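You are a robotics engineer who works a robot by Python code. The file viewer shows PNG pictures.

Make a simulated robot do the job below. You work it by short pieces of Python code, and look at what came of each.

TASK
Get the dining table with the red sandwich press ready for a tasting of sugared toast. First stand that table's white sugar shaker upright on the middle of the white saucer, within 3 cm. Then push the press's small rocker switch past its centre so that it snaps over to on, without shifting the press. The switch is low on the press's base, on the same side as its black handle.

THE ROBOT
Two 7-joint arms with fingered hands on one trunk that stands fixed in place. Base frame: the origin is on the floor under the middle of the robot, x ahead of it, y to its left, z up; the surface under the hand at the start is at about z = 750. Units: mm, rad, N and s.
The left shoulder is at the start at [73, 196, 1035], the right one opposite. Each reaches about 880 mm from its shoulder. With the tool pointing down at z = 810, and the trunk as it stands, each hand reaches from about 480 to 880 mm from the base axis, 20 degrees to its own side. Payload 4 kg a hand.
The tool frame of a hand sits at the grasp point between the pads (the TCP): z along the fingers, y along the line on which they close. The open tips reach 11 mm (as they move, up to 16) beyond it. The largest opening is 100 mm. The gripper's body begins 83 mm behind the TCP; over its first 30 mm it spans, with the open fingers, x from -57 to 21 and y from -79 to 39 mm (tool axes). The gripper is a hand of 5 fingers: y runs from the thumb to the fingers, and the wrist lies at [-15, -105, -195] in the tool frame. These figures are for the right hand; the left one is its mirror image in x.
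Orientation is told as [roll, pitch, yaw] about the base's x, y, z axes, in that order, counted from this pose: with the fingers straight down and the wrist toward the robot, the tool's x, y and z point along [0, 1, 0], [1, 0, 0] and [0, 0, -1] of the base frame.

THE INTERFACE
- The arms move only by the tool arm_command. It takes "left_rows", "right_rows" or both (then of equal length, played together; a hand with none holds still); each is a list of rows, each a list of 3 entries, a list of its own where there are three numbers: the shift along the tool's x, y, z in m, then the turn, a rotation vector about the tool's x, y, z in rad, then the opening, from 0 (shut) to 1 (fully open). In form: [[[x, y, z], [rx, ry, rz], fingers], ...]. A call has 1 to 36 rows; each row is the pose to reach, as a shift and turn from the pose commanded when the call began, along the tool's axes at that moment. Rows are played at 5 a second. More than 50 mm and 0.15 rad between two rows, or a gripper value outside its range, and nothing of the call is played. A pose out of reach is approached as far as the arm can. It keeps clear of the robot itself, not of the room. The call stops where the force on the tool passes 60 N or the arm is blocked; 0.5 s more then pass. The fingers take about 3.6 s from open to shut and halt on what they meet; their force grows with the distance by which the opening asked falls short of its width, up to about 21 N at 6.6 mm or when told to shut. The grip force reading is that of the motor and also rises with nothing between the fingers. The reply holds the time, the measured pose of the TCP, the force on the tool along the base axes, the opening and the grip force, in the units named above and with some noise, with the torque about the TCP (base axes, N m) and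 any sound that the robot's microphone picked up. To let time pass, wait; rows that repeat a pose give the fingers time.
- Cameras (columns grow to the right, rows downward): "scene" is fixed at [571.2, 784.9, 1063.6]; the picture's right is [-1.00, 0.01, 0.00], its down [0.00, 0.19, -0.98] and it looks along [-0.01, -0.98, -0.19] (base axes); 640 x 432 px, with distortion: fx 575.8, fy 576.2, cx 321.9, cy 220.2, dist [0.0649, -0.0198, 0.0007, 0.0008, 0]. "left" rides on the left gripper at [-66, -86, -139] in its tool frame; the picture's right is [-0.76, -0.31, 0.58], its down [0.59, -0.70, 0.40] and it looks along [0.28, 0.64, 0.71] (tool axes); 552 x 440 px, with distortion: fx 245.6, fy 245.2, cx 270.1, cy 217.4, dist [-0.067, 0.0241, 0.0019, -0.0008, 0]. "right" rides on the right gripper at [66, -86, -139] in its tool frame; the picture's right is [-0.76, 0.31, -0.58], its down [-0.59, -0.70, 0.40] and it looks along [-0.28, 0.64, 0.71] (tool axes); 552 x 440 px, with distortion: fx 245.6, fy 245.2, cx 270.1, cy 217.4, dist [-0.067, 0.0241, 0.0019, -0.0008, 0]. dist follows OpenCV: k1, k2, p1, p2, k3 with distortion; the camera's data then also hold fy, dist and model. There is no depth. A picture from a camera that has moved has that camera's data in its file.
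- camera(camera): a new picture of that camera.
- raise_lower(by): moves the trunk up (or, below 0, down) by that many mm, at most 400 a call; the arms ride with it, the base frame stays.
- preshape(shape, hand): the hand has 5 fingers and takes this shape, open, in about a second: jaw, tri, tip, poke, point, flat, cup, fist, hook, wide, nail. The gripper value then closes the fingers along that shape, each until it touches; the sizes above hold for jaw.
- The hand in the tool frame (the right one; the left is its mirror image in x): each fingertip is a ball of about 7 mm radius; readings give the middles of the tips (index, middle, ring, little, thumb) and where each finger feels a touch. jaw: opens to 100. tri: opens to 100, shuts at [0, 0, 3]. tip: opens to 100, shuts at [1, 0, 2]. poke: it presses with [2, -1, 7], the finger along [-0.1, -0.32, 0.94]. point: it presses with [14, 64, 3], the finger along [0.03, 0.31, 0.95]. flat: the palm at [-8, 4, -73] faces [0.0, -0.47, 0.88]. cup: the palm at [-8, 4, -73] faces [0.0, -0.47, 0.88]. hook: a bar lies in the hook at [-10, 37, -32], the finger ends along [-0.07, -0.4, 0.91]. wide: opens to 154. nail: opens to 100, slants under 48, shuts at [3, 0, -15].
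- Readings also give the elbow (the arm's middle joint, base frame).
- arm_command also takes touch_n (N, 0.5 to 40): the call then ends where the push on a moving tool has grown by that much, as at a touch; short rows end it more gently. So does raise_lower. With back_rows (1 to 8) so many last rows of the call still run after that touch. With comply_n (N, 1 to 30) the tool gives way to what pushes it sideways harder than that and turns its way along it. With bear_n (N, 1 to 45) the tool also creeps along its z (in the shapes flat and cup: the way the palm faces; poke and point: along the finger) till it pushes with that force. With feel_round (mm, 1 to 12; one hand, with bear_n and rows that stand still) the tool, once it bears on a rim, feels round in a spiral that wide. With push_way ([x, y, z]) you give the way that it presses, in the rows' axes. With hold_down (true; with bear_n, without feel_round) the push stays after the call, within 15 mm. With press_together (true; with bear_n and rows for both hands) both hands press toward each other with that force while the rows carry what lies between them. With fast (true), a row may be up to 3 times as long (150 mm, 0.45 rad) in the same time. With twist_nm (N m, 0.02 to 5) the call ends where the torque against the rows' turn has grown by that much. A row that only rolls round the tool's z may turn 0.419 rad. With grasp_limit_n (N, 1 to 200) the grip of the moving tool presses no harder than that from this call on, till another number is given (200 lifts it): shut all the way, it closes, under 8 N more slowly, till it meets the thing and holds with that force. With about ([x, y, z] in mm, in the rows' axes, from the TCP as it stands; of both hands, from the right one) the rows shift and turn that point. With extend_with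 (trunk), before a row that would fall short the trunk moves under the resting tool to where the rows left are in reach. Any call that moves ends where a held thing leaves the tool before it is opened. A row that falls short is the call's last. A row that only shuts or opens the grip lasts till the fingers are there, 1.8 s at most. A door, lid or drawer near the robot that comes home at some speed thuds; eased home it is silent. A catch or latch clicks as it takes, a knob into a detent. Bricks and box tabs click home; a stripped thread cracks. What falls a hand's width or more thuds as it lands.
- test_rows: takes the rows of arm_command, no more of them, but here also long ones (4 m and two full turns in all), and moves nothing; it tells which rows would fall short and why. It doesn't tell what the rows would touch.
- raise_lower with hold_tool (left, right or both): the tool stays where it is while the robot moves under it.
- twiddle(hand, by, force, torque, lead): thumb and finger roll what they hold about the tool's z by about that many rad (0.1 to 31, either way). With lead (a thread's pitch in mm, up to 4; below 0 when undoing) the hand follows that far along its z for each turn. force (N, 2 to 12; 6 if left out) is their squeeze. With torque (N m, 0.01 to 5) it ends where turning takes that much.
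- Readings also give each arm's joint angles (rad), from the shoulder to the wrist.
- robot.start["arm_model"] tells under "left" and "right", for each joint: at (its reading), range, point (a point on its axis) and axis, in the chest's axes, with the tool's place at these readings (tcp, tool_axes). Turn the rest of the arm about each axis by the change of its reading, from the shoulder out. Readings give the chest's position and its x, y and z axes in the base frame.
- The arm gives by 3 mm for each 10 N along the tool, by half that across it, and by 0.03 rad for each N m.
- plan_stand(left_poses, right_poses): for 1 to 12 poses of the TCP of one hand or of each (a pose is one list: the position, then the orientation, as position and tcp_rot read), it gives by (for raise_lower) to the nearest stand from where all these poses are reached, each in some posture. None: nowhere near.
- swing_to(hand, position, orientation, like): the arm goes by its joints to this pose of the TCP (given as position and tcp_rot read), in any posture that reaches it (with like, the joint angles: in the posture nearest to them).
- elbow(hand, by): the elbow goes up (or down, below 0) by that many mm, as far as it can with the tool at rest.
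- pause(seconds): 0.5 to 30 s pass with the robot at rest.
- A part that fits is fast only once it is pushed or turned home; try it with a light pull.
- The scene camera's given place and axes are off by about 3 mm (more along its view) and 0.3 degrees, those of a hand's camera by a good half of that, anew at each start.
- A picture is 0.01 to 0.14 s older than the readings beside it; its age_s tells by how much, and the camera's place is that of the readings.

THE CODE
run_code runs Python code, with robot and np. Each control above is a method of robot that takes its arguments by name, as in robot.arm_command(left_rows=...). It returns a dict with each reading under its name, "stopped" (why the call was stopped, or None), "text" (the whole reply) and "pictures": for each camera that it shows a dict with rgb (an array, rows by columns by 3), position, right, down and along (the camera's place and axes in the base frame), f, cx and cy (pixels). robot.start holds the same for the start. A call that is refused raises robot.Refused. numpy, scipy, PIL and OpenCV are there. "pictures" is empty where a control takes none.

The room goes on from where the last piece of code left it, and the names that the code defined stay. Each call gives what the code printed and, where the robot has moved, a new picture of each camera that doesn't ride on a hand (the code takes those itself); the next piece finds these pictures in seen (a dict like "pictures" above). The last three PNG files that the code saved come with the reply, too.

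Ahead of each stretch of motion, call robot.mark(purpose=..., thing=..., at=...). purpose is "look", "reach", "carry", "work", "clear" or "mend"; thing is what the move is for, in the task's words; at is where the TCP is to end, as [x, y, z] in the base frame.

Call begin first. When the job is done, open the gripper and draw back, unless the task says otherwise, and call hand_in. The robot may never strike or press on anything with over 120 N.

Request:
begin()

```text
The code runs in /workdir/runs/start0.
time: 0.0
left_position: [551.3, 302.6, 1081.7]
left_tcp_rot: [0.0, 0.0, -0.001]
left_wrist_force: [0.2, 0.5, -0.1]
left_ft_torque: [0.0, 0.01, 0.01]
left_finger_gap: 99.8
left_grip_force: 0.1
left_shape: jaw
left_fingertips: [[-5.4, 54.0, 0.3], [10.7, 57.1, 4.2], [28.2, 57.7, 0.2], [42.6, 53.3, -21.1], [0.5, -57.9, 3.0]]
left_joint angles: [1.578, 0.86, -0.504, 1.789, 1.121, -2.011, 0.55]
left_elbow: [306.3, 448.8, 1020.5]
right_position: [618.7, -194.1, 1007.4]
right_tcp_rot: [-0.001, 0.0, 0.002]
right_wrist_force: [-0.2, -1.1, 0.5]
right_ft_torque: [0.0, 0.06, 0.0]
right_finger_gap: 99.9
right_grip_force: 0.0
right_shape: jaw
right_fingertips: [[5.8, 55.0, 0.3], [-11.0, 57.0, 3.6], [-27.8, 56.7, -0.3], [-43.1, 53.3, -20.4], [-0.6, -57.9, 2.4]]
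right_joint angles: [1.4, 0.499, -0.475, 1.749, 0.733, -2.009, 0.559]
right_elbow: [374.3, -347.7, 952.1]
trunk travel left (down, up): [-236.0, 511.0]
chest position: [53.9, 0.5, 1038.1]
chest axes: [[0.9838, 0.0004, -0.1791], [-0.0004, 1.0, -0.0001], [0.1791, 0.0001, 0.9838]]
at 0 s; pictures: scene
```

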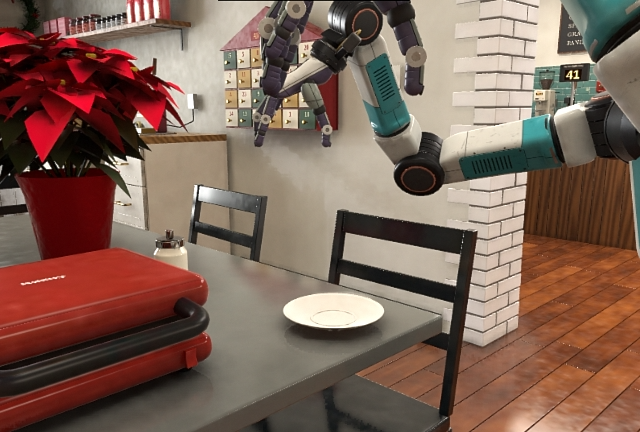

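```python
from PIL import Image
import cv2
print(robot.start.keys())
print(robot.start['arm_model'])
P={}
for c in ['scene','left','right']:
    r=robot.camera(camera=c)
    p=r['pictures'][c]; P[c]=p
    print({k:v for k,v in p.items() if k!='rgb'})
    Image.fromarray(p['rgb']).resize((p['rgb'].shape[1]*2,p['rgb'].shape[0]*2),Image.LANCZOS).save(c+'.png')
```

```text
dict_keys(['stopped', 'text', 'time', 'left_position', 'left_tcp_rot', 'left_wrist_force', 'left_ft_torque', 'left_finger_gap', 'left_grip_force', 'left_shape', 'left_fingertips', 'left_joint angles', 'left_elbow', 'right_position', 'right_tcp_rot', 'right_wrist_force', 'right_ft_torque', 'right_finger_gap', 'right_grip_force', 'right_shape', 'right_fingertips', 'right_joint angles', 'right_elbow', 'trunk travel left (down, up)', 'chest position', 'chest axes', 'pictures', 'arm_model'])
{'left': {'at': [1.57725, 0.86027, -0.5051, 1.78914, 1.12068, -2.0101, 0.54926], 'range': [[-1.15192, 2.96706], [-0.40143, 2.56563], [-2.56563, 2.56563], [0.03491, 2.51327], [-2.86234, 2.86234], [-2.00713, 2.00713], [-3.00197, 3.00197]], 'point': [[19.4, 125.2, 0.2], [19.4, 196.1, 0.3], [86.6, 274.2, 0.7], [254.3, 446.7, 28.5], [297.4, 419.2, 121.2], [342.8, 317.5, 305.5], [383.3, 317.5, 268.3]], 'axis': [[0.0, -1.0, 0.0], [-0.0069, 0.0, 1.0], [-0.6522, -0.758, -0.0046], [0.6667, -0.5708, -0.4794], [-0.2109, 0.4724, -0.8558], [-0.3536, -0.853, -0.3837], [-0.7351, -0.0003, 0.678]], 'slides': [False, False, False, False, False, False, False], 'tcp': [481.2, 302.5, 132.6], 'tool_axes': [[-0.0004, 1.0, 0.0], [0.9838, 0.0004, 0.1791], [0.1791, 0.0, -0.9838]]}, 'right': {'at': [1.4001, 0.49934, -0.47525, 1.74812, 0.73374, -2.00957, 0.55798], 'range': [[-1.15192, 2.96706], [-0.40143, 2.56563], [-2.56563, 2.56563], [0.03491, 2.51327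], [-2.86234, 2.86234], [-2.00713, 2.00713], [-3.00197, 3.00197]], 'point': [[19.4, -125.3, 0.2], [19.4, -196.2, 0.2], [108.5, -245.5, -15.1], [327.5, -348.4, -25.3], [376.5, -311.9, 61.2], [421.4, -208.5, 244.8], [461.8, -208.5, 207.5]], 'axis': [[0.0, -1.0, 0.0], [-0.1694, 0.0, -0.9856], [0.8652, -0.4788, -0.1487], [-0.3422, -0.7806, 0.523], [0.2081, 0.4798, 0.8523], [0.3595, -0.8479, 0.3895], [0.7351, 0.0002, -0.678]], 'slides': [False, False, False, False, False, False, False], 'tcp': [559.7, -193.5, 71.8], 'tool_axes': [[-0.0006, 1.0, -0.0004], [0.9838, 0.0007, 0.179], [0.179, -0.0003, -0.9838]]}}
{'position': array([ 571.2,  784.9, 1063.6]), 'right': array([-0.9999,  0.0124,  0.    ]), 'down': array([ 0.0024,  0.1899, -0.9818]), 'along': array([-0.0122, -0.9817, -0.1899]), 'f': 575.8, 'cx': 321.9, 'cy': 220.2, 'fy': 576.2, 'dist': array([ 0.0649, -0.0198,  0.0007,  0.0008,  0.    ]), 'model': 'radial', 'age_s': 0.029}
{'position': array([ 466.6,  236. , 1221.8]), 'right': array([-0.3076, -0.7576, -0.5757]), 'down': array([-0.7042,  0.5881, -0.3978]), 'along': array([ 0.64  ,  0.283 , -0.7143]), 'f': 245.6, 'cx': 270.1, 'cy': 217.4, 'fy': 245.2, 'dist': array([-0.067 ,  0.0241,  0.0019, -0.0008,  0.    ]), 'model': 'radial', 'age_s': 0.023}
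{'position': array([ 532.9, -126.7, 1146.8]), 'right': array([ 0.3075, -0.7575,  0.5759]), 'down': array([-0.7043, -0.5881, -0.3975]), 'along': array([ 0.6398, -0.2834, -0.7143]), 'f': 245.6, 'cx': 270.1, 'cy': 217.4, 'fy': 245.2, 'dist': array([-0.067 ,  0.0241,  0.0019, -0.0008,  0.    ]), 'model': 'radial', 'age_s': 0.047}
at 0 s; pictures: scene.png, left.png, right.png
```

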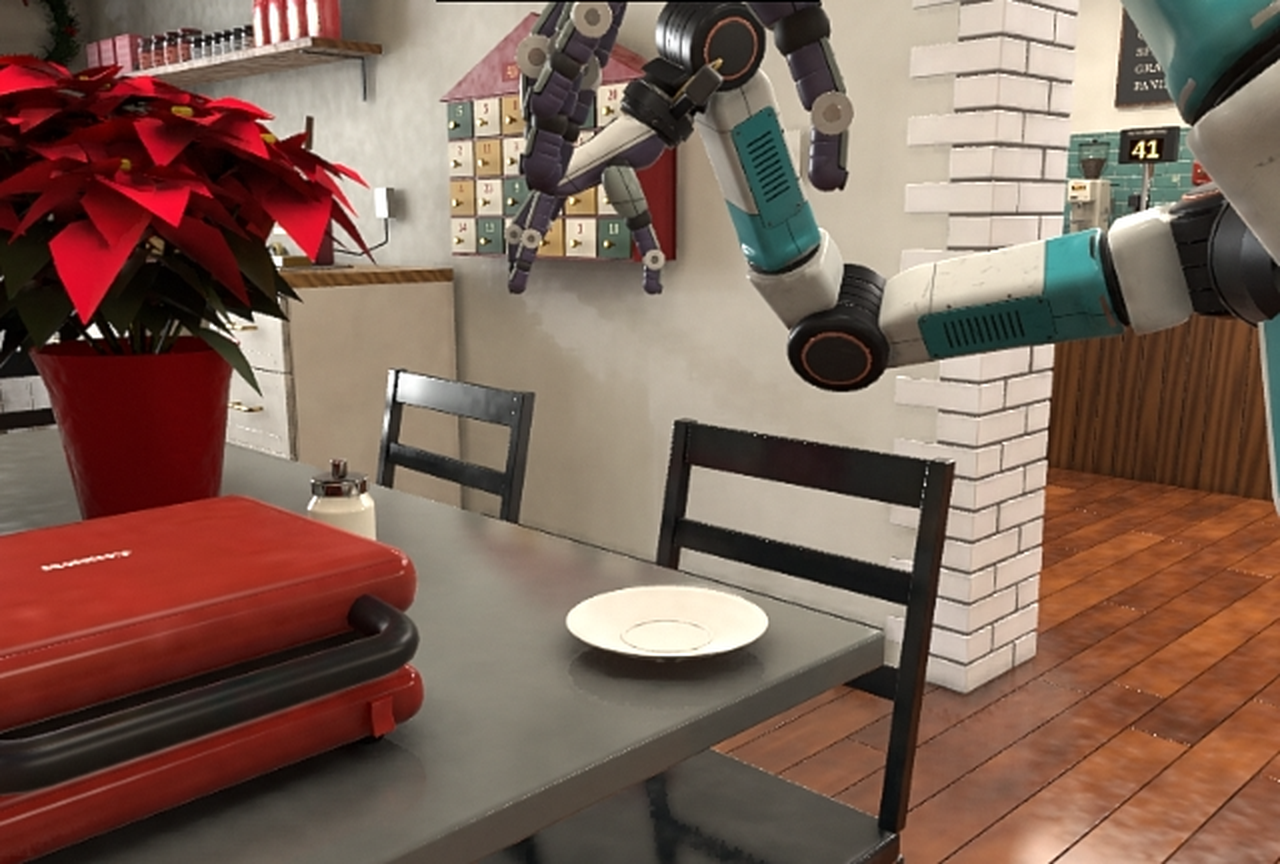

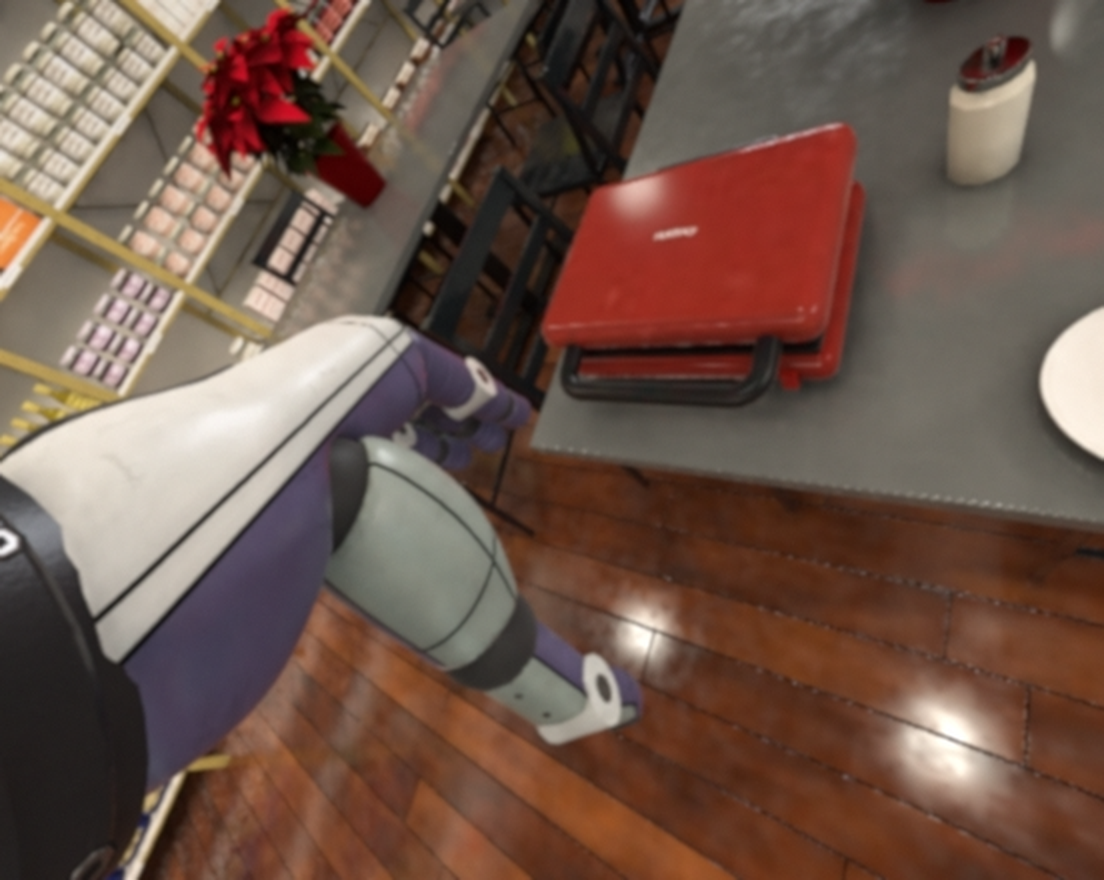

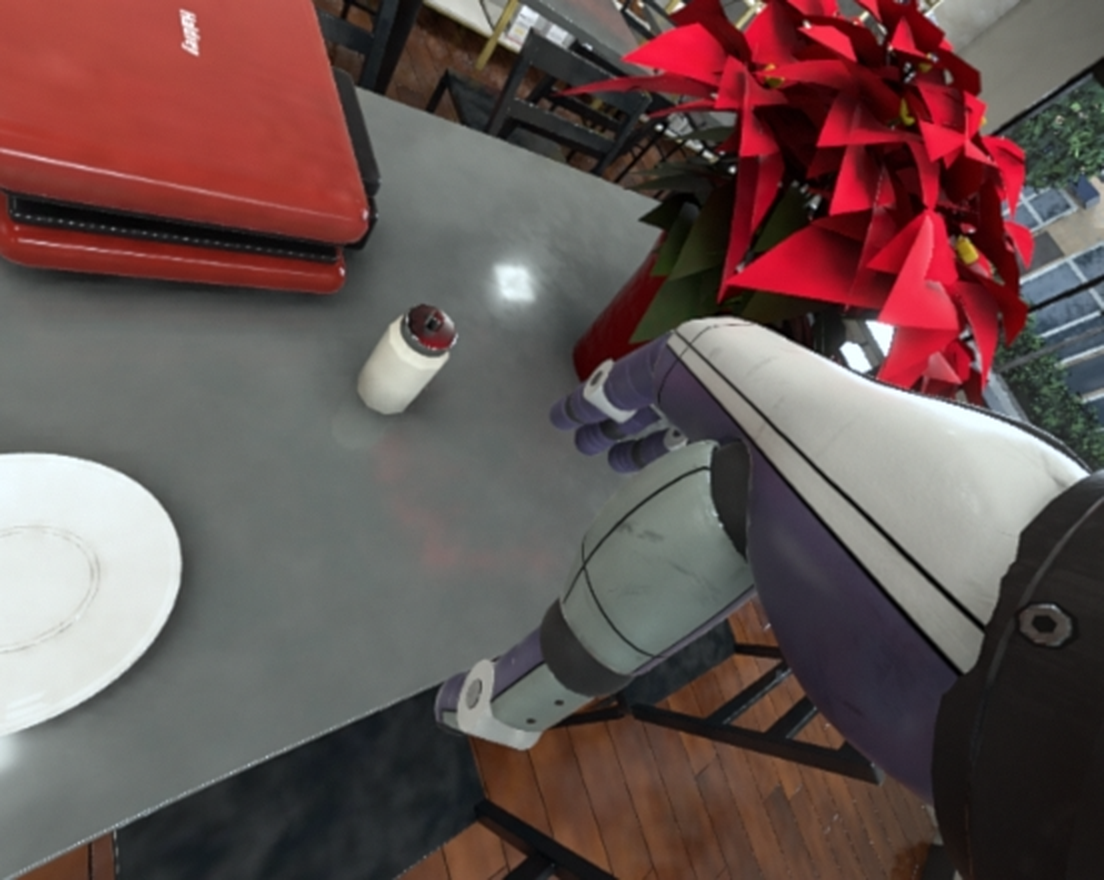

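```python
def K(p): return np.array([[p['f'],0,p['cx']],[0,p['fy'],p['cy']],[0,0,1.]])
def Rc(p): return np.array([p['right'],p['down'],p['along']])
def ray(p,u,v):
    x=cv2.undistortPointsIter(np.array([[[u,v]]],float),K(p),np.array(p['dist']),None,None,(3,100,1e-9))[0,0]
    d=Rc(p).T@np.array([x[0],x[1],1]); return np.array(p['position'],float),d/np.linalg.norm(d)
def onz(p,u,v,z):
    o,d=ray(p,u,v); return o+d*(z-o[2])/d[2]
def proj(p,X):
    X=np.atleast_2d(np.array(X,float)); c=(X-p['position'])@Rc(p).T
    return cv2.projectPoints(c,np.zeros(3),np.zeros(3),K(p),np.array(p['dist']))[0][:,0]
def tri(obs):
    A=np.zeros((3,3));b=np.zeros(3);R=[]
    for p,u,v in obs:
        o,d=ray(p,u,v);M=np.eye(3)-np.outer(d,d);A+=M;b+=M@o;R.append((o,M))
    X=np.linalg.solve(A,b);return X,[round(float(np.linalg.norm(M@(X-o))),1) for o,M in R]
from PIL import ImageDraw
def crop(p,box,s,name,pts=None,step=10,gamma=1,grid=True):
    x0,y0,x1,y1=box
    a=(255*(p['rgb']/255.)**gamma).astype(np.uint8)
    im=Image.fromarray(a).crop(box).resize(((x1-x0)*s,(y1-y0)*s),Image.BICUBIC)
    d=ImageDraw.Draw(im)
    if grid:
      for x in range((x0//step+1)*step,x1,step):
        X=(x-x0+.5)*s; d.line([X,0,X,8],fill=(0,255,0)); d.text((X+2,8),str(x),fill=(0,255,0))
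      for y in range((y0//step+1)*step,y1,step):
        Y=(y-y0+.5)*s; d.line([0,Y,8,Y],fill=(0,255,0)); d.text((10,Y-5),str(y),fill=(0,255,0))
    if pts is not None:
        for u,v in pts:
            X=(u-x0+.5)*s;Y=(v-y0+.5)*s; d.ellipse([X-1.5,Y-1.5,X+1.5,Y+1.5],fill=(0,255,255))
    im.save(name); return im
np.set_printoptions(precision=3,suppress=True)
P0=dict(P)
crop(P['scene'],(130,215,250,385),7,'a.png')
crop(P['left'],(370,5,552,215),5,'b.png')
crop(P['right'],(150,130,260,220),10,'c.png')
```

```text
at 0 s; pictures: a.png, b.png, c.png
```

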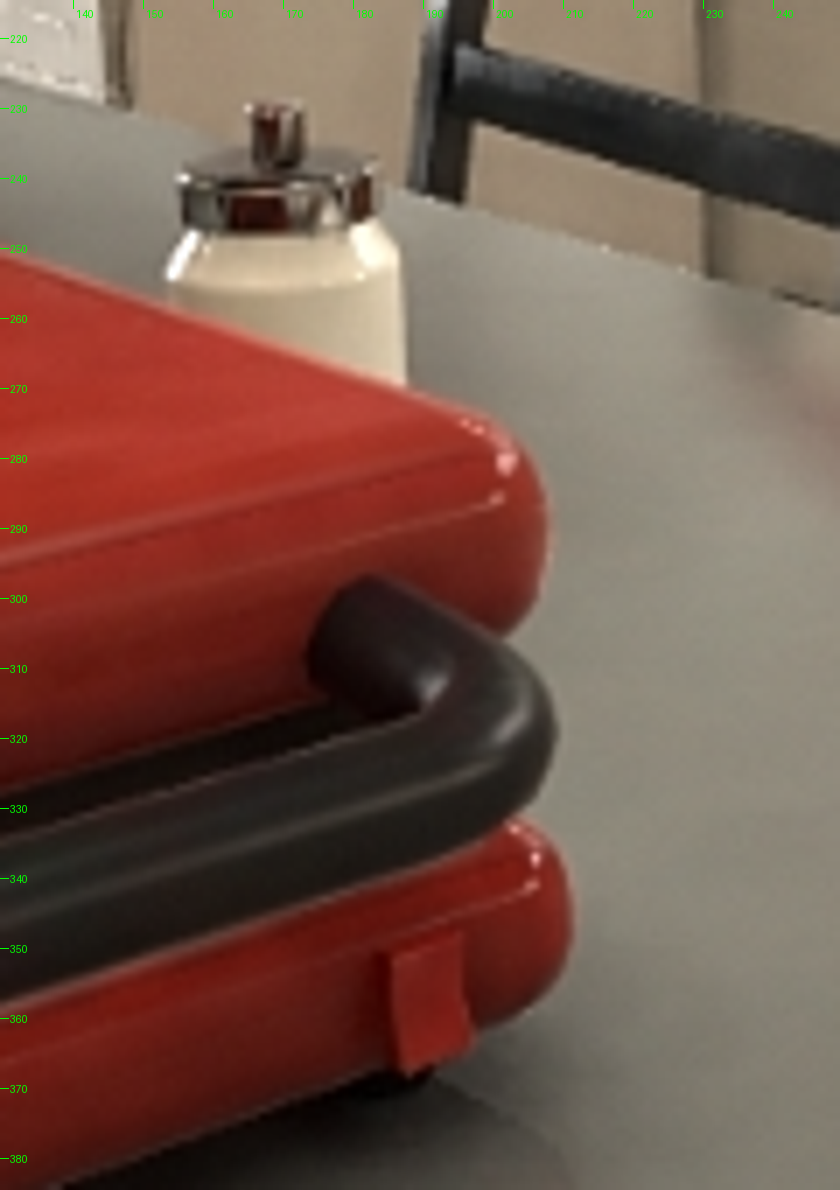

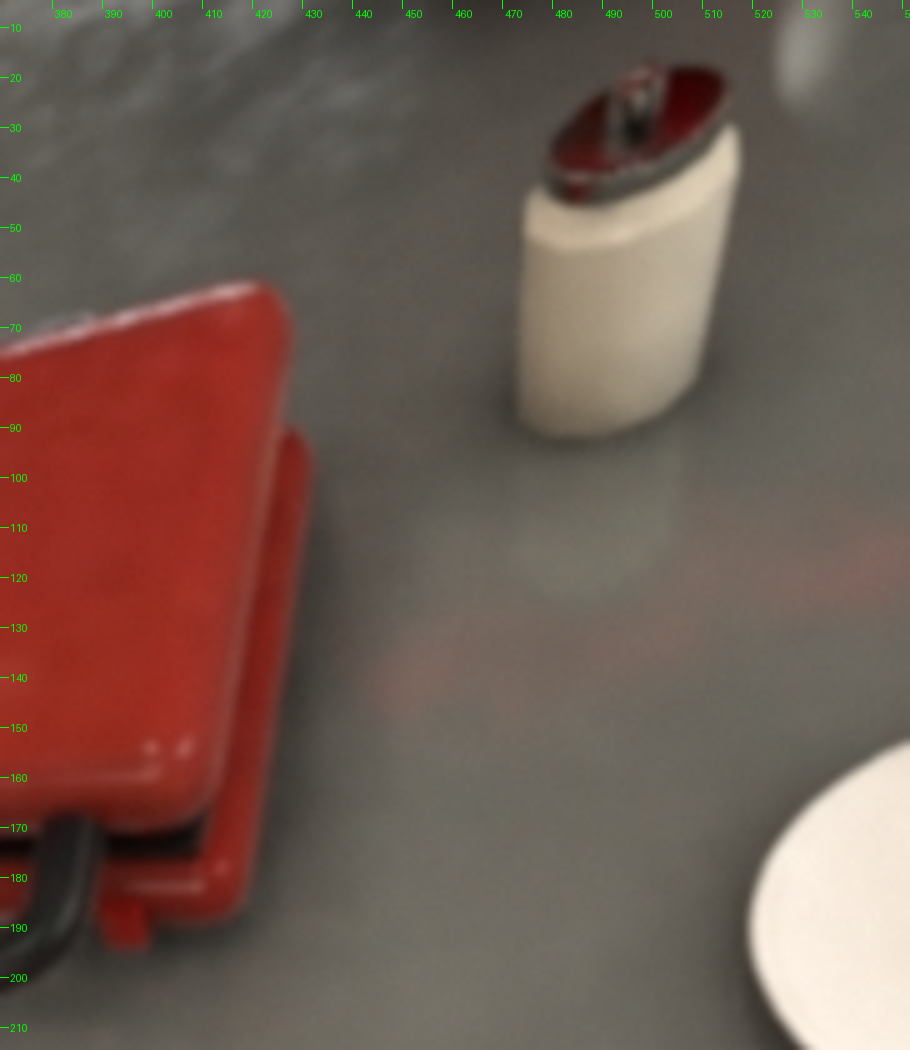

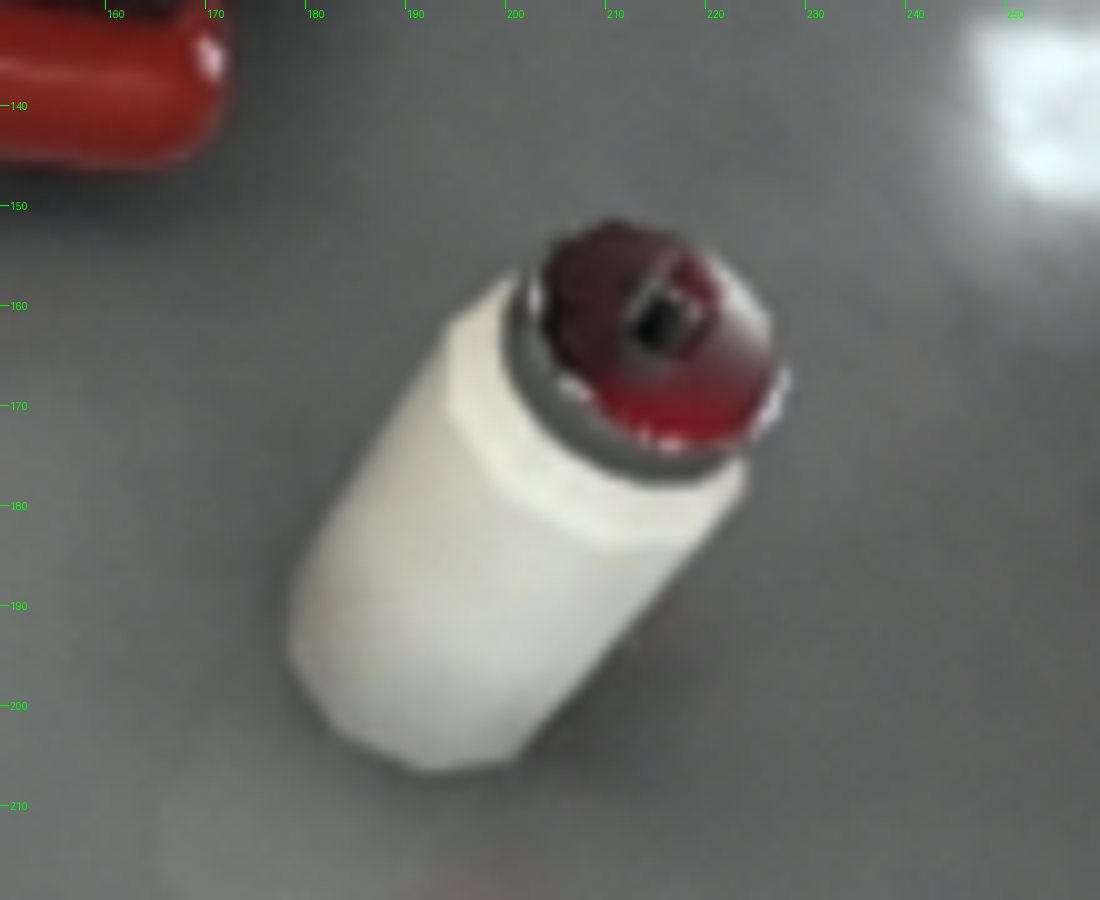

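```python
S,L,Rr=P0['scene'],P0['left'],P0['right']
print('spout top',tri([(S,169,229.7),(L,498.3,20),(Rr,218.8,157.7)]))
print('cap top',tri([(S,169,238.5),(L,497,29),(Rr,215.3,163)]))
print('sw bottom', tri([(S,192.2,366),(L,395,193.5)]))
print('sw top', tri([(S,190.3,349),(L,393.5,185)]))
# saucer contour
def contour(p,seed,th):
    g=p['rgb'].astype(float).min(2)
    g4=cv2.resize(g,None,fx=4,fy=4,interpolation=cv2.INTER_CUBIC)
    m=(g4>th).astype(np.uint8)
    n,l=cv2.connectedComponents(m);m=(l==l[seed[1]*4,seed[0]*4]).astype(np.uint8)
    c=max(cv2.findContours(m,cv2.RETR_EXTERNAL,cv2.CHAIN_APPROX_NONE)[0],key=len)[:,0].astype(float)
    c=(c+.5)/4-.5
    H,W=g.shape
    return c[(c[:,0]>2)&(c[:,0]<W-3)&(c[:,1]>2)&(c[:,1]<H-3)][::8]
cs=contour(S,(333,300),185);cl=contour(L,(540,190),160);cr=contour(Rr,(60,250),170)
from scipy.optimize import least_squares
def res(x):
    out=[]
    for p,c in((S,cs),(L,cl),(Rr,cr)):
        for u,v in c:
            q=onz(p,u,v,x[2]); out.append(np.hypot(q[0]-x[0],q[1]-x[1])-x[3])
    return np.array(out)
f=least_squares(res,[550,-30,770,75],loss='soft_l1');print(f.x,np.std(f.fun))
for nm,p,pts in [('L',L,[(265,223),(551,264),(345,0),(313,88)]),('R',Rr,[(0,440),(218,343),(178,43),(328,100)]),('S',S,[(442,316),(180,431),(260,262),(115,222)])]:
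    print(nm,[onz(p,u,v,750) for u,v in pts])
crop(S,(270,280,400,345),8,'a.png',cs)
```

```text
spout top (array([ 807.144, -117.792,  875.712]), [4.2, 4.3, 1.5])
cap top (array([ 807.883, -118.318,  861.091]), [4.0, 4.1, 1.6])
sw bottom (array([716.08 , 158.993, 773.824]), [3.7, 3.7])
sw top (array([719.81 , 153.957, 793.207]), [5.1, 5.1])
[548.832 -27.528 773.698  76.147] 2.7616583268955788
L [array([884.601, 443.015, 750.   ]), array([508.495,  73.257, 750.   ]), array([1536.096, -217.55 ,  750.   ]), array([1222.543,  102.874,  750.   ])]
R [array([ 450.042, -120.884,  750.   ]), array([ 611.552, -288.49 ,  750.   ]), array([1174.545,  148.379,  750.   ]), array([1634.638, -312.143,  750.   ])]
S [array([376.008, -58.787, 750.   ]), array([704.963, 257.574, 750.   ]), array([ 685.773, -379.532,  750.   ]), array([1131.492, -817.676,  750.   ])]
at 0 s; pictures: a.png
```

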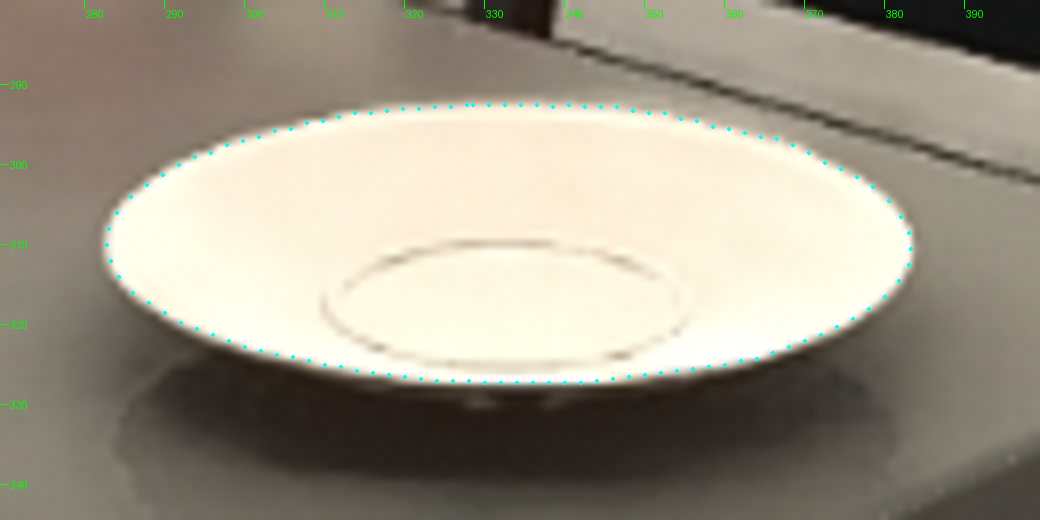

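```python
def topview(p,z,name,xr=(350,1250),yr=(-550,550),s=1):
    xs=np.arange(xr[1],xr[0],-1/s);ys=np.arange(yr[1],yr[0],-1/s)
    X,Y=np.meshgrid(xs,ys,indexing='ij');Q=np.stack([X,Y,np.full_like(X,z)],-1).reshape(-1,3)
    uv=proj(p,Q).reshape(len(xs),len(ys),2).astype(np.float32)
    im=Image.fromarray(cv2.remap(p['rgb'],uv[...,0],uv[...,1],cv2.INTER_CUBIC));d=ImageDraw.Draw(im)
    st=100 if s<2 else 20
    for x in range((xr[0]//st+1)*st,xr[1],st):
        d.line([0,(xr[1]-x)*s,10,(xr[1]-x)*s],fill=(0,255,0));d.text((12,(xr[1]-x)*s-5),str(x),fill=(0,255,0))
        for y in range((yr[0]//st+1)*st,yr[1],st):
            X_,Y_=(yr[1]-y)*s,(xr[1]-x)*s; d.ellipse([X_-1,Y_-1,X_+1,Y_+1],fill=(0,255,0))
    for y in range((yr[0]//st+1)*st,yr[1],st):
        d.text(((yr[1]-y)*s,2),str(y),fill=(0,255,0))
    im.save(name)
topview(Rr,750,'a.png');topview(L,790,'b.png',(600,1100),(-50,450),2)
crop(S,(0,10,220,290),4,'c.png',step=20,gamma=.7)
```

```text
at 0 s; pictures: a.png, b.png, c.png
```

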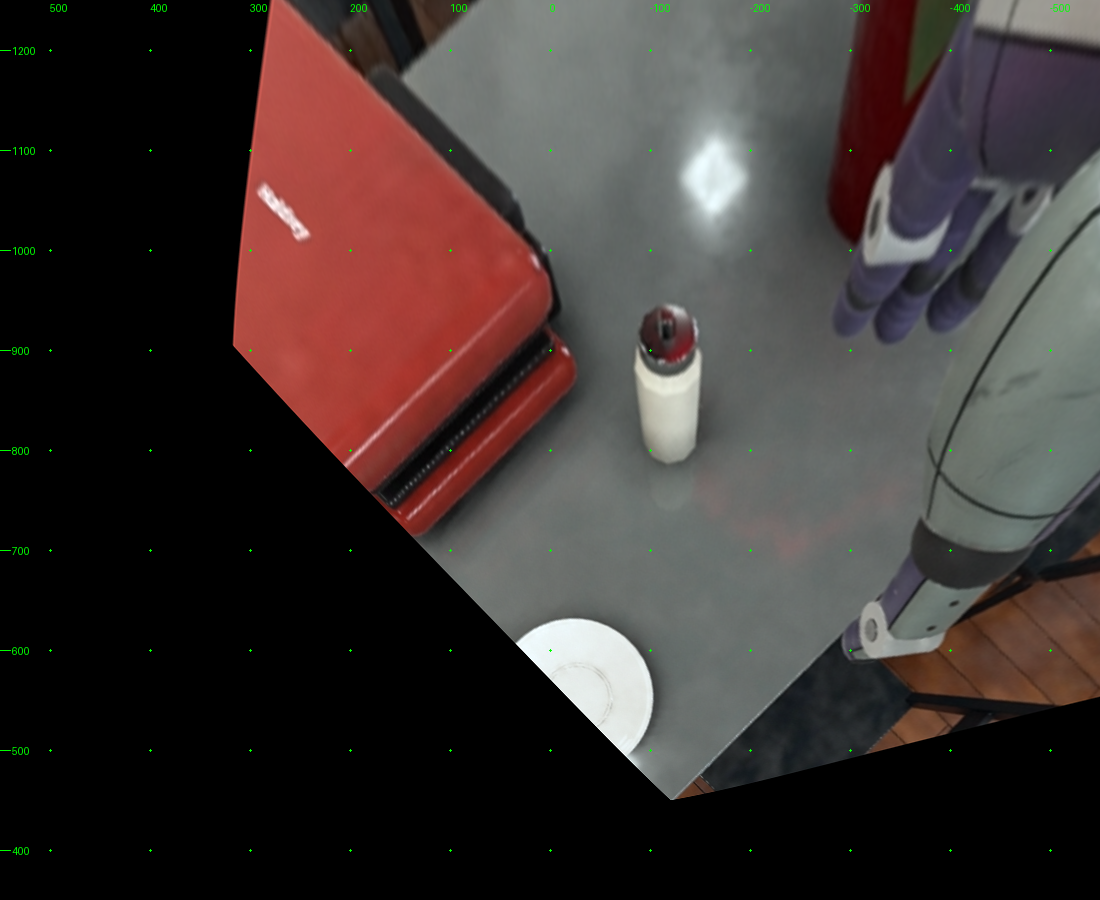

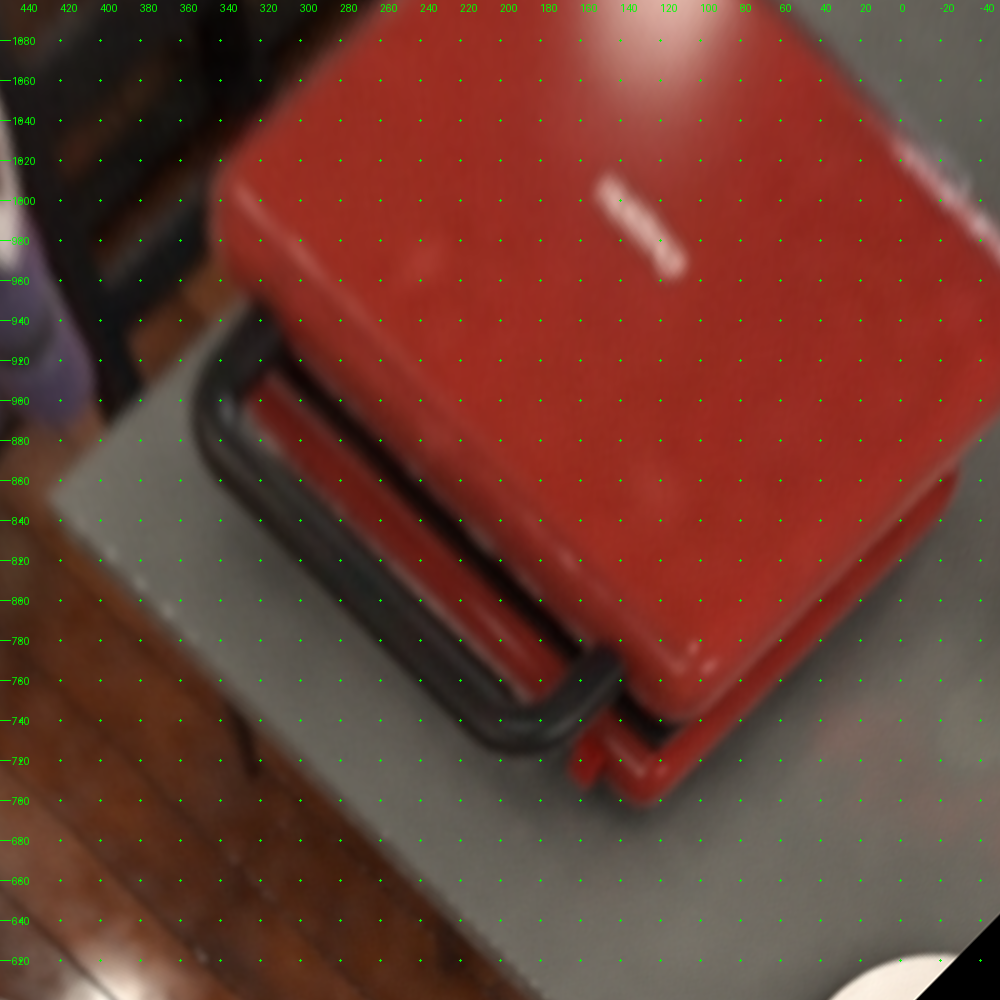

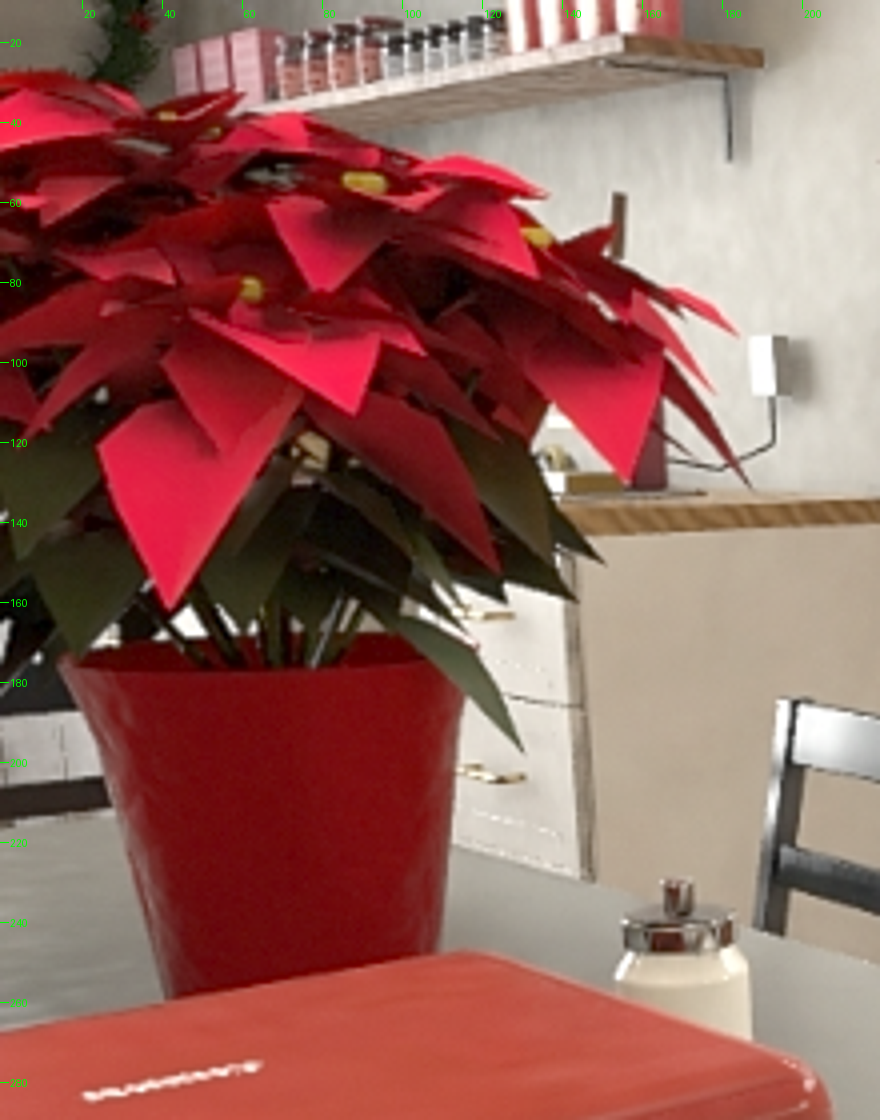

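```python
from scipy.spatial.transform import Rotation as Rot, Slerp
R0=np.array([[0,1,0],[1,0,0],[0,0,-1.]]).T
def Rof(rpy): return Rot.from_euler('xyz',rpy).as_matrix()@R0
def rpy(R): return Rot.from_matrix(R@R0.T).as_euler('xyz')
cmd={h:(np.array(robot.start[h+'_position'],float),Rof(robot.start[h+'_tcp_rot'])) for h in('left','right')}
def mkrows(h,poses):
    p0,Q=cmd[h]
    return [[list(map(float,Q.T@(np.array(p)-p0)/1000)),list(map(float,Rot.from_matrix(Q.T@R).as_rotvec())),float(g)] for p,R,g in poses]
def ease(t): return t*t*(3-2*t)
def bez(pts,t):
    pts=[np.array(p,float) for p in pts]
    while len(pts)>1: pts=[a*(1-t)+b*t for a,b in zip(pts,pts[1:])]
    return pts[0]
def path(h,pts,R1,n,g0,g1=None,start=None):
    p0,Q=start or cmd[h]; g1=g0 if g1 is None else g1
    sl=Slerp([0,1],Rot.from_matrix([Q,R1]));out=[]
    for i in range(1,n+1):
        t=ease(i/n); out.append((bez([p0]+list(pts),t),sl(t).as_matrix(),g0+(g1-g0)*t))
    return out
def show(r,h):
    print('stopped',r['stopped'],'t',r['time'])
    for k in r:
        if k.startswith(h+'_'): print(' ',k,r[k])
    for k in r:
        if not k.startswith(('left_','right_')) and k not in('text','pictures','stopped','time','chest axes'): print(' ',k,r[k])
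def go(h,poses,**kw):
    r=robot.arm_command(**{h+'_rows':mkrows(h,poses)},**kw)
    if r['stopped']: cmd[h]=(np.array(r[h+'_position'],float),Rof(r[h+'_tcp_rot']))
    else: cmd[h]=(np.array(poses[-1][0],float),poses[-1][1])
    show(r,h);return r
# shaker sizes from scene
def ony(p,u,v,y):
    o,d=ray(p,u,v); return o+d*(y-o[1])/d[1]
for u,v in[(153,256),(186.7,252),(155,241),(183,240),(169,229.5),(156,247)]: print(ony(S,u,v,-118))
for yaw in(0,0.3,0.5):
    R=Rof([0,0,yaw])
    t=robot.test_rows(right_rows=mkrows('right',[([808,-118,915],R,1),([808,-118,820],R,1),([808,-118,880],R,1),([549,-28,880],R,1),([549,-28,828],R,1),([549,-28,920],R,1)]))
    print(yaw,t['text'])
```

```text
[ 830.676 -118.     831.269]
[ 776.928 -118.     837.578]
[ 826.216 -118.     855.875]
[ 781.94  -118.     857.318]
[ 803.227 -118.     874.517]
[ 825.158 -118.     846.046]
0 every row is in reach
right fingertips at the last pose, as now bent (base frame): [[603.0, -21.0, 922.0], [605.0, -38.0, 918.0], [605.0, -55.0, 922.0], [601.0, -70.0, 943.0], [490.0, -27.0, 919.0]]
0.3 every row is in reach
right fingertips at the last pose, as now bent (base frame): [[599.0, -5.0, 922.0], [606.0, -21.0, 918.0], [611.0, -37.0, 922.0], [611.0, -53.0, 943.0], [493.0, -44.0, 919.0]]
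0.5 every row is in reach
right fingertips at the last pose, as now bent (base frame): [[594.0, 4.0, 922.0], [603.0, -10.0, 918.0], [612.0, -25.0, 922.0], [615.0, -40.0, 943.0], [497.0, -55.0, 919.0]]
at 0 s; pictures: scene
```

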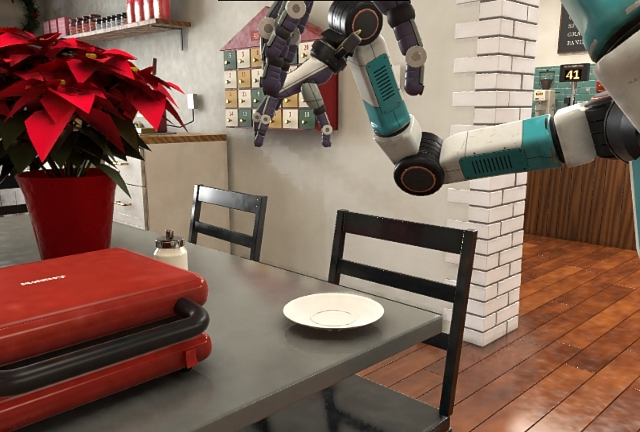

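```python
for a in[(156.3,130),(41,161),(124,152),(89,113),(187,131),(130,197),(178,107),(184,93)]:
    print(a,[(b,)+tri([(S,*a),(Rr,*b)]) for b in[(362,142),(280,46.5),(359,152),(317,170),(310,30)] if tri([(S,*a),(Rr,*b)])[1][0]<6])
print('chair',ony(S,475,231,-170),ony(S,341,210,-400))
crop(Rr,(260,0,552,240),4,'a.png',step=20)
```

```text
(156.3, 130) [((362, 142), array([ 850.859, -252.849, 1025.968]), [0.3, 0.3]), ((359, 152), array([ 850.322, -260.566, 1020.207]), [5.8, 5.8])]
(41, 161) [((280, 46.5), array([977.597, -85.248, 988.65 ]), [3.2, 3.2])]
(124, 152) [((359, 152), array([ 922.536, -292.792,  983.892]), [0.1, 0.1])]
(89, 113) [((310, 30), array([ 910.678, -109.839, 1055.821]), [0.2, 0.2])]
(187, 131) [((359, 152), array([ 796.901, -240.584, 1029.979]), [5.9, 5.9])]
(130, 197) [((317, 170), array([ 911.096, -269.608,  905.823]), [2.4, 2.4])]
(178, 107) [((280, 46.5), array([ 775.862, -103.92 , 1063.869]), [1.5, 1.5])]
(184, 93) [((310, 30), array([ 769.593, -116.251, 1087.963]), [1.9, 1.9])]
chair [ 300.209 -170.     859.704] [ 516.561 -400.     855.993]
at 0 s; pictures: a.png
```

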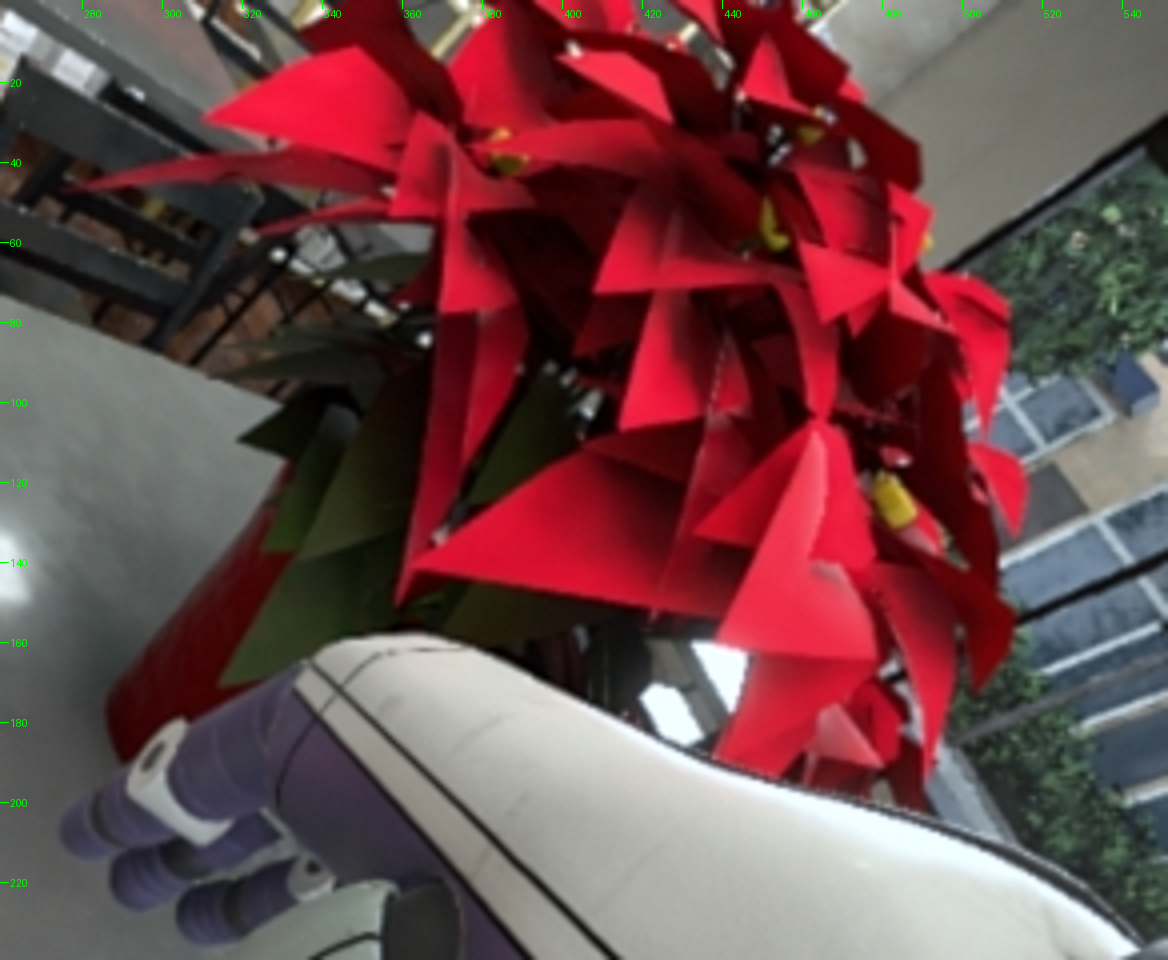

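```python
robot.mark(purpose='reach',thing='white sugar shaker',at=[808,-118,818])
r=robot.preshape(shape='tri',hand='right');show(r,'right')
Rg=Rof([0,0,0.3])
r=go('right',path('right',[[770,-130,960],[807,-117,902]],Rg,12,1))
def snap(c):
    return robot.camera(camera=c)['pictures'][c]
R1=snap('right');S1=snap('scene');L1=snap('left')
crop(R1,(0,0,552,440),2,'a.png',step=50);crop(S1,(100,140,260,300),6,'b.png');crop(L1,(400,0,552,120),6,'c.png')
```

```text
stopped None t 0.9
  right_position [618.7, -194.2, 1007.3]
  right_tcp_rot [-0.001, 0.0, 0.001]
  right_wrist_force [0.3, 0.2, 0.7]
  right_ft_torque [0.01, 0.0, 0.0]
  right_finger_gap 99.7
  right_grip_force 0.0
  right_shape tri
  right_fingertips [[8.2, 55.2, -0.4], [-8.3, 57.5, 3.8], [-24.4, -15.5, -35.4], [-34.8, -12.5, -41.3], [-0.6, -57.9, 2.4]]
  right_joint angles [1.4, 0.499, -0.475, 1.749, 0.733, -2.009, 0.559]
  right_elbow [374.3, -347.7, 952.1]
  trunk travel left (down, up) [-236.0, 511.0]
  chest position [53.9, 0.5, 1038.2]
stopped None t 3.9
  right_position [807.3, -117.3, 902.7]
  right_tcp_rot [-0.001, 0.0, 0.294]
  right_wrist_force [0.0, 0.7, 0.6]
  right_ft_torque [-0.03, 0.0, 0.01]
  right_finger_gap 99.7
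  right_grip_force 0.0
  right_shape tri
  right_fingertips [[8.2, 55.2, -0.4], [-8.3, 57.5, 3.8], [-24.2, -16.6, -40.3], [-33.3, -14.4, -49.0], [-0.6, -57.9, 2.4]]
  right_joint angles [1.595, 0.173, -0.716, 0.707, 0.784, -1.292, 0.017]
  right_elbow [417.1, -233.4, 1006.4]
  right joints allow a turn about the tool's z of [0.873, -0.349]
  trunk travel left (down, up) [-236.0, 511.0]
  chest position [54.2, 0.5, 1038.0]
at 4 s; pictures: scene, a.png, b.png, c.png
```

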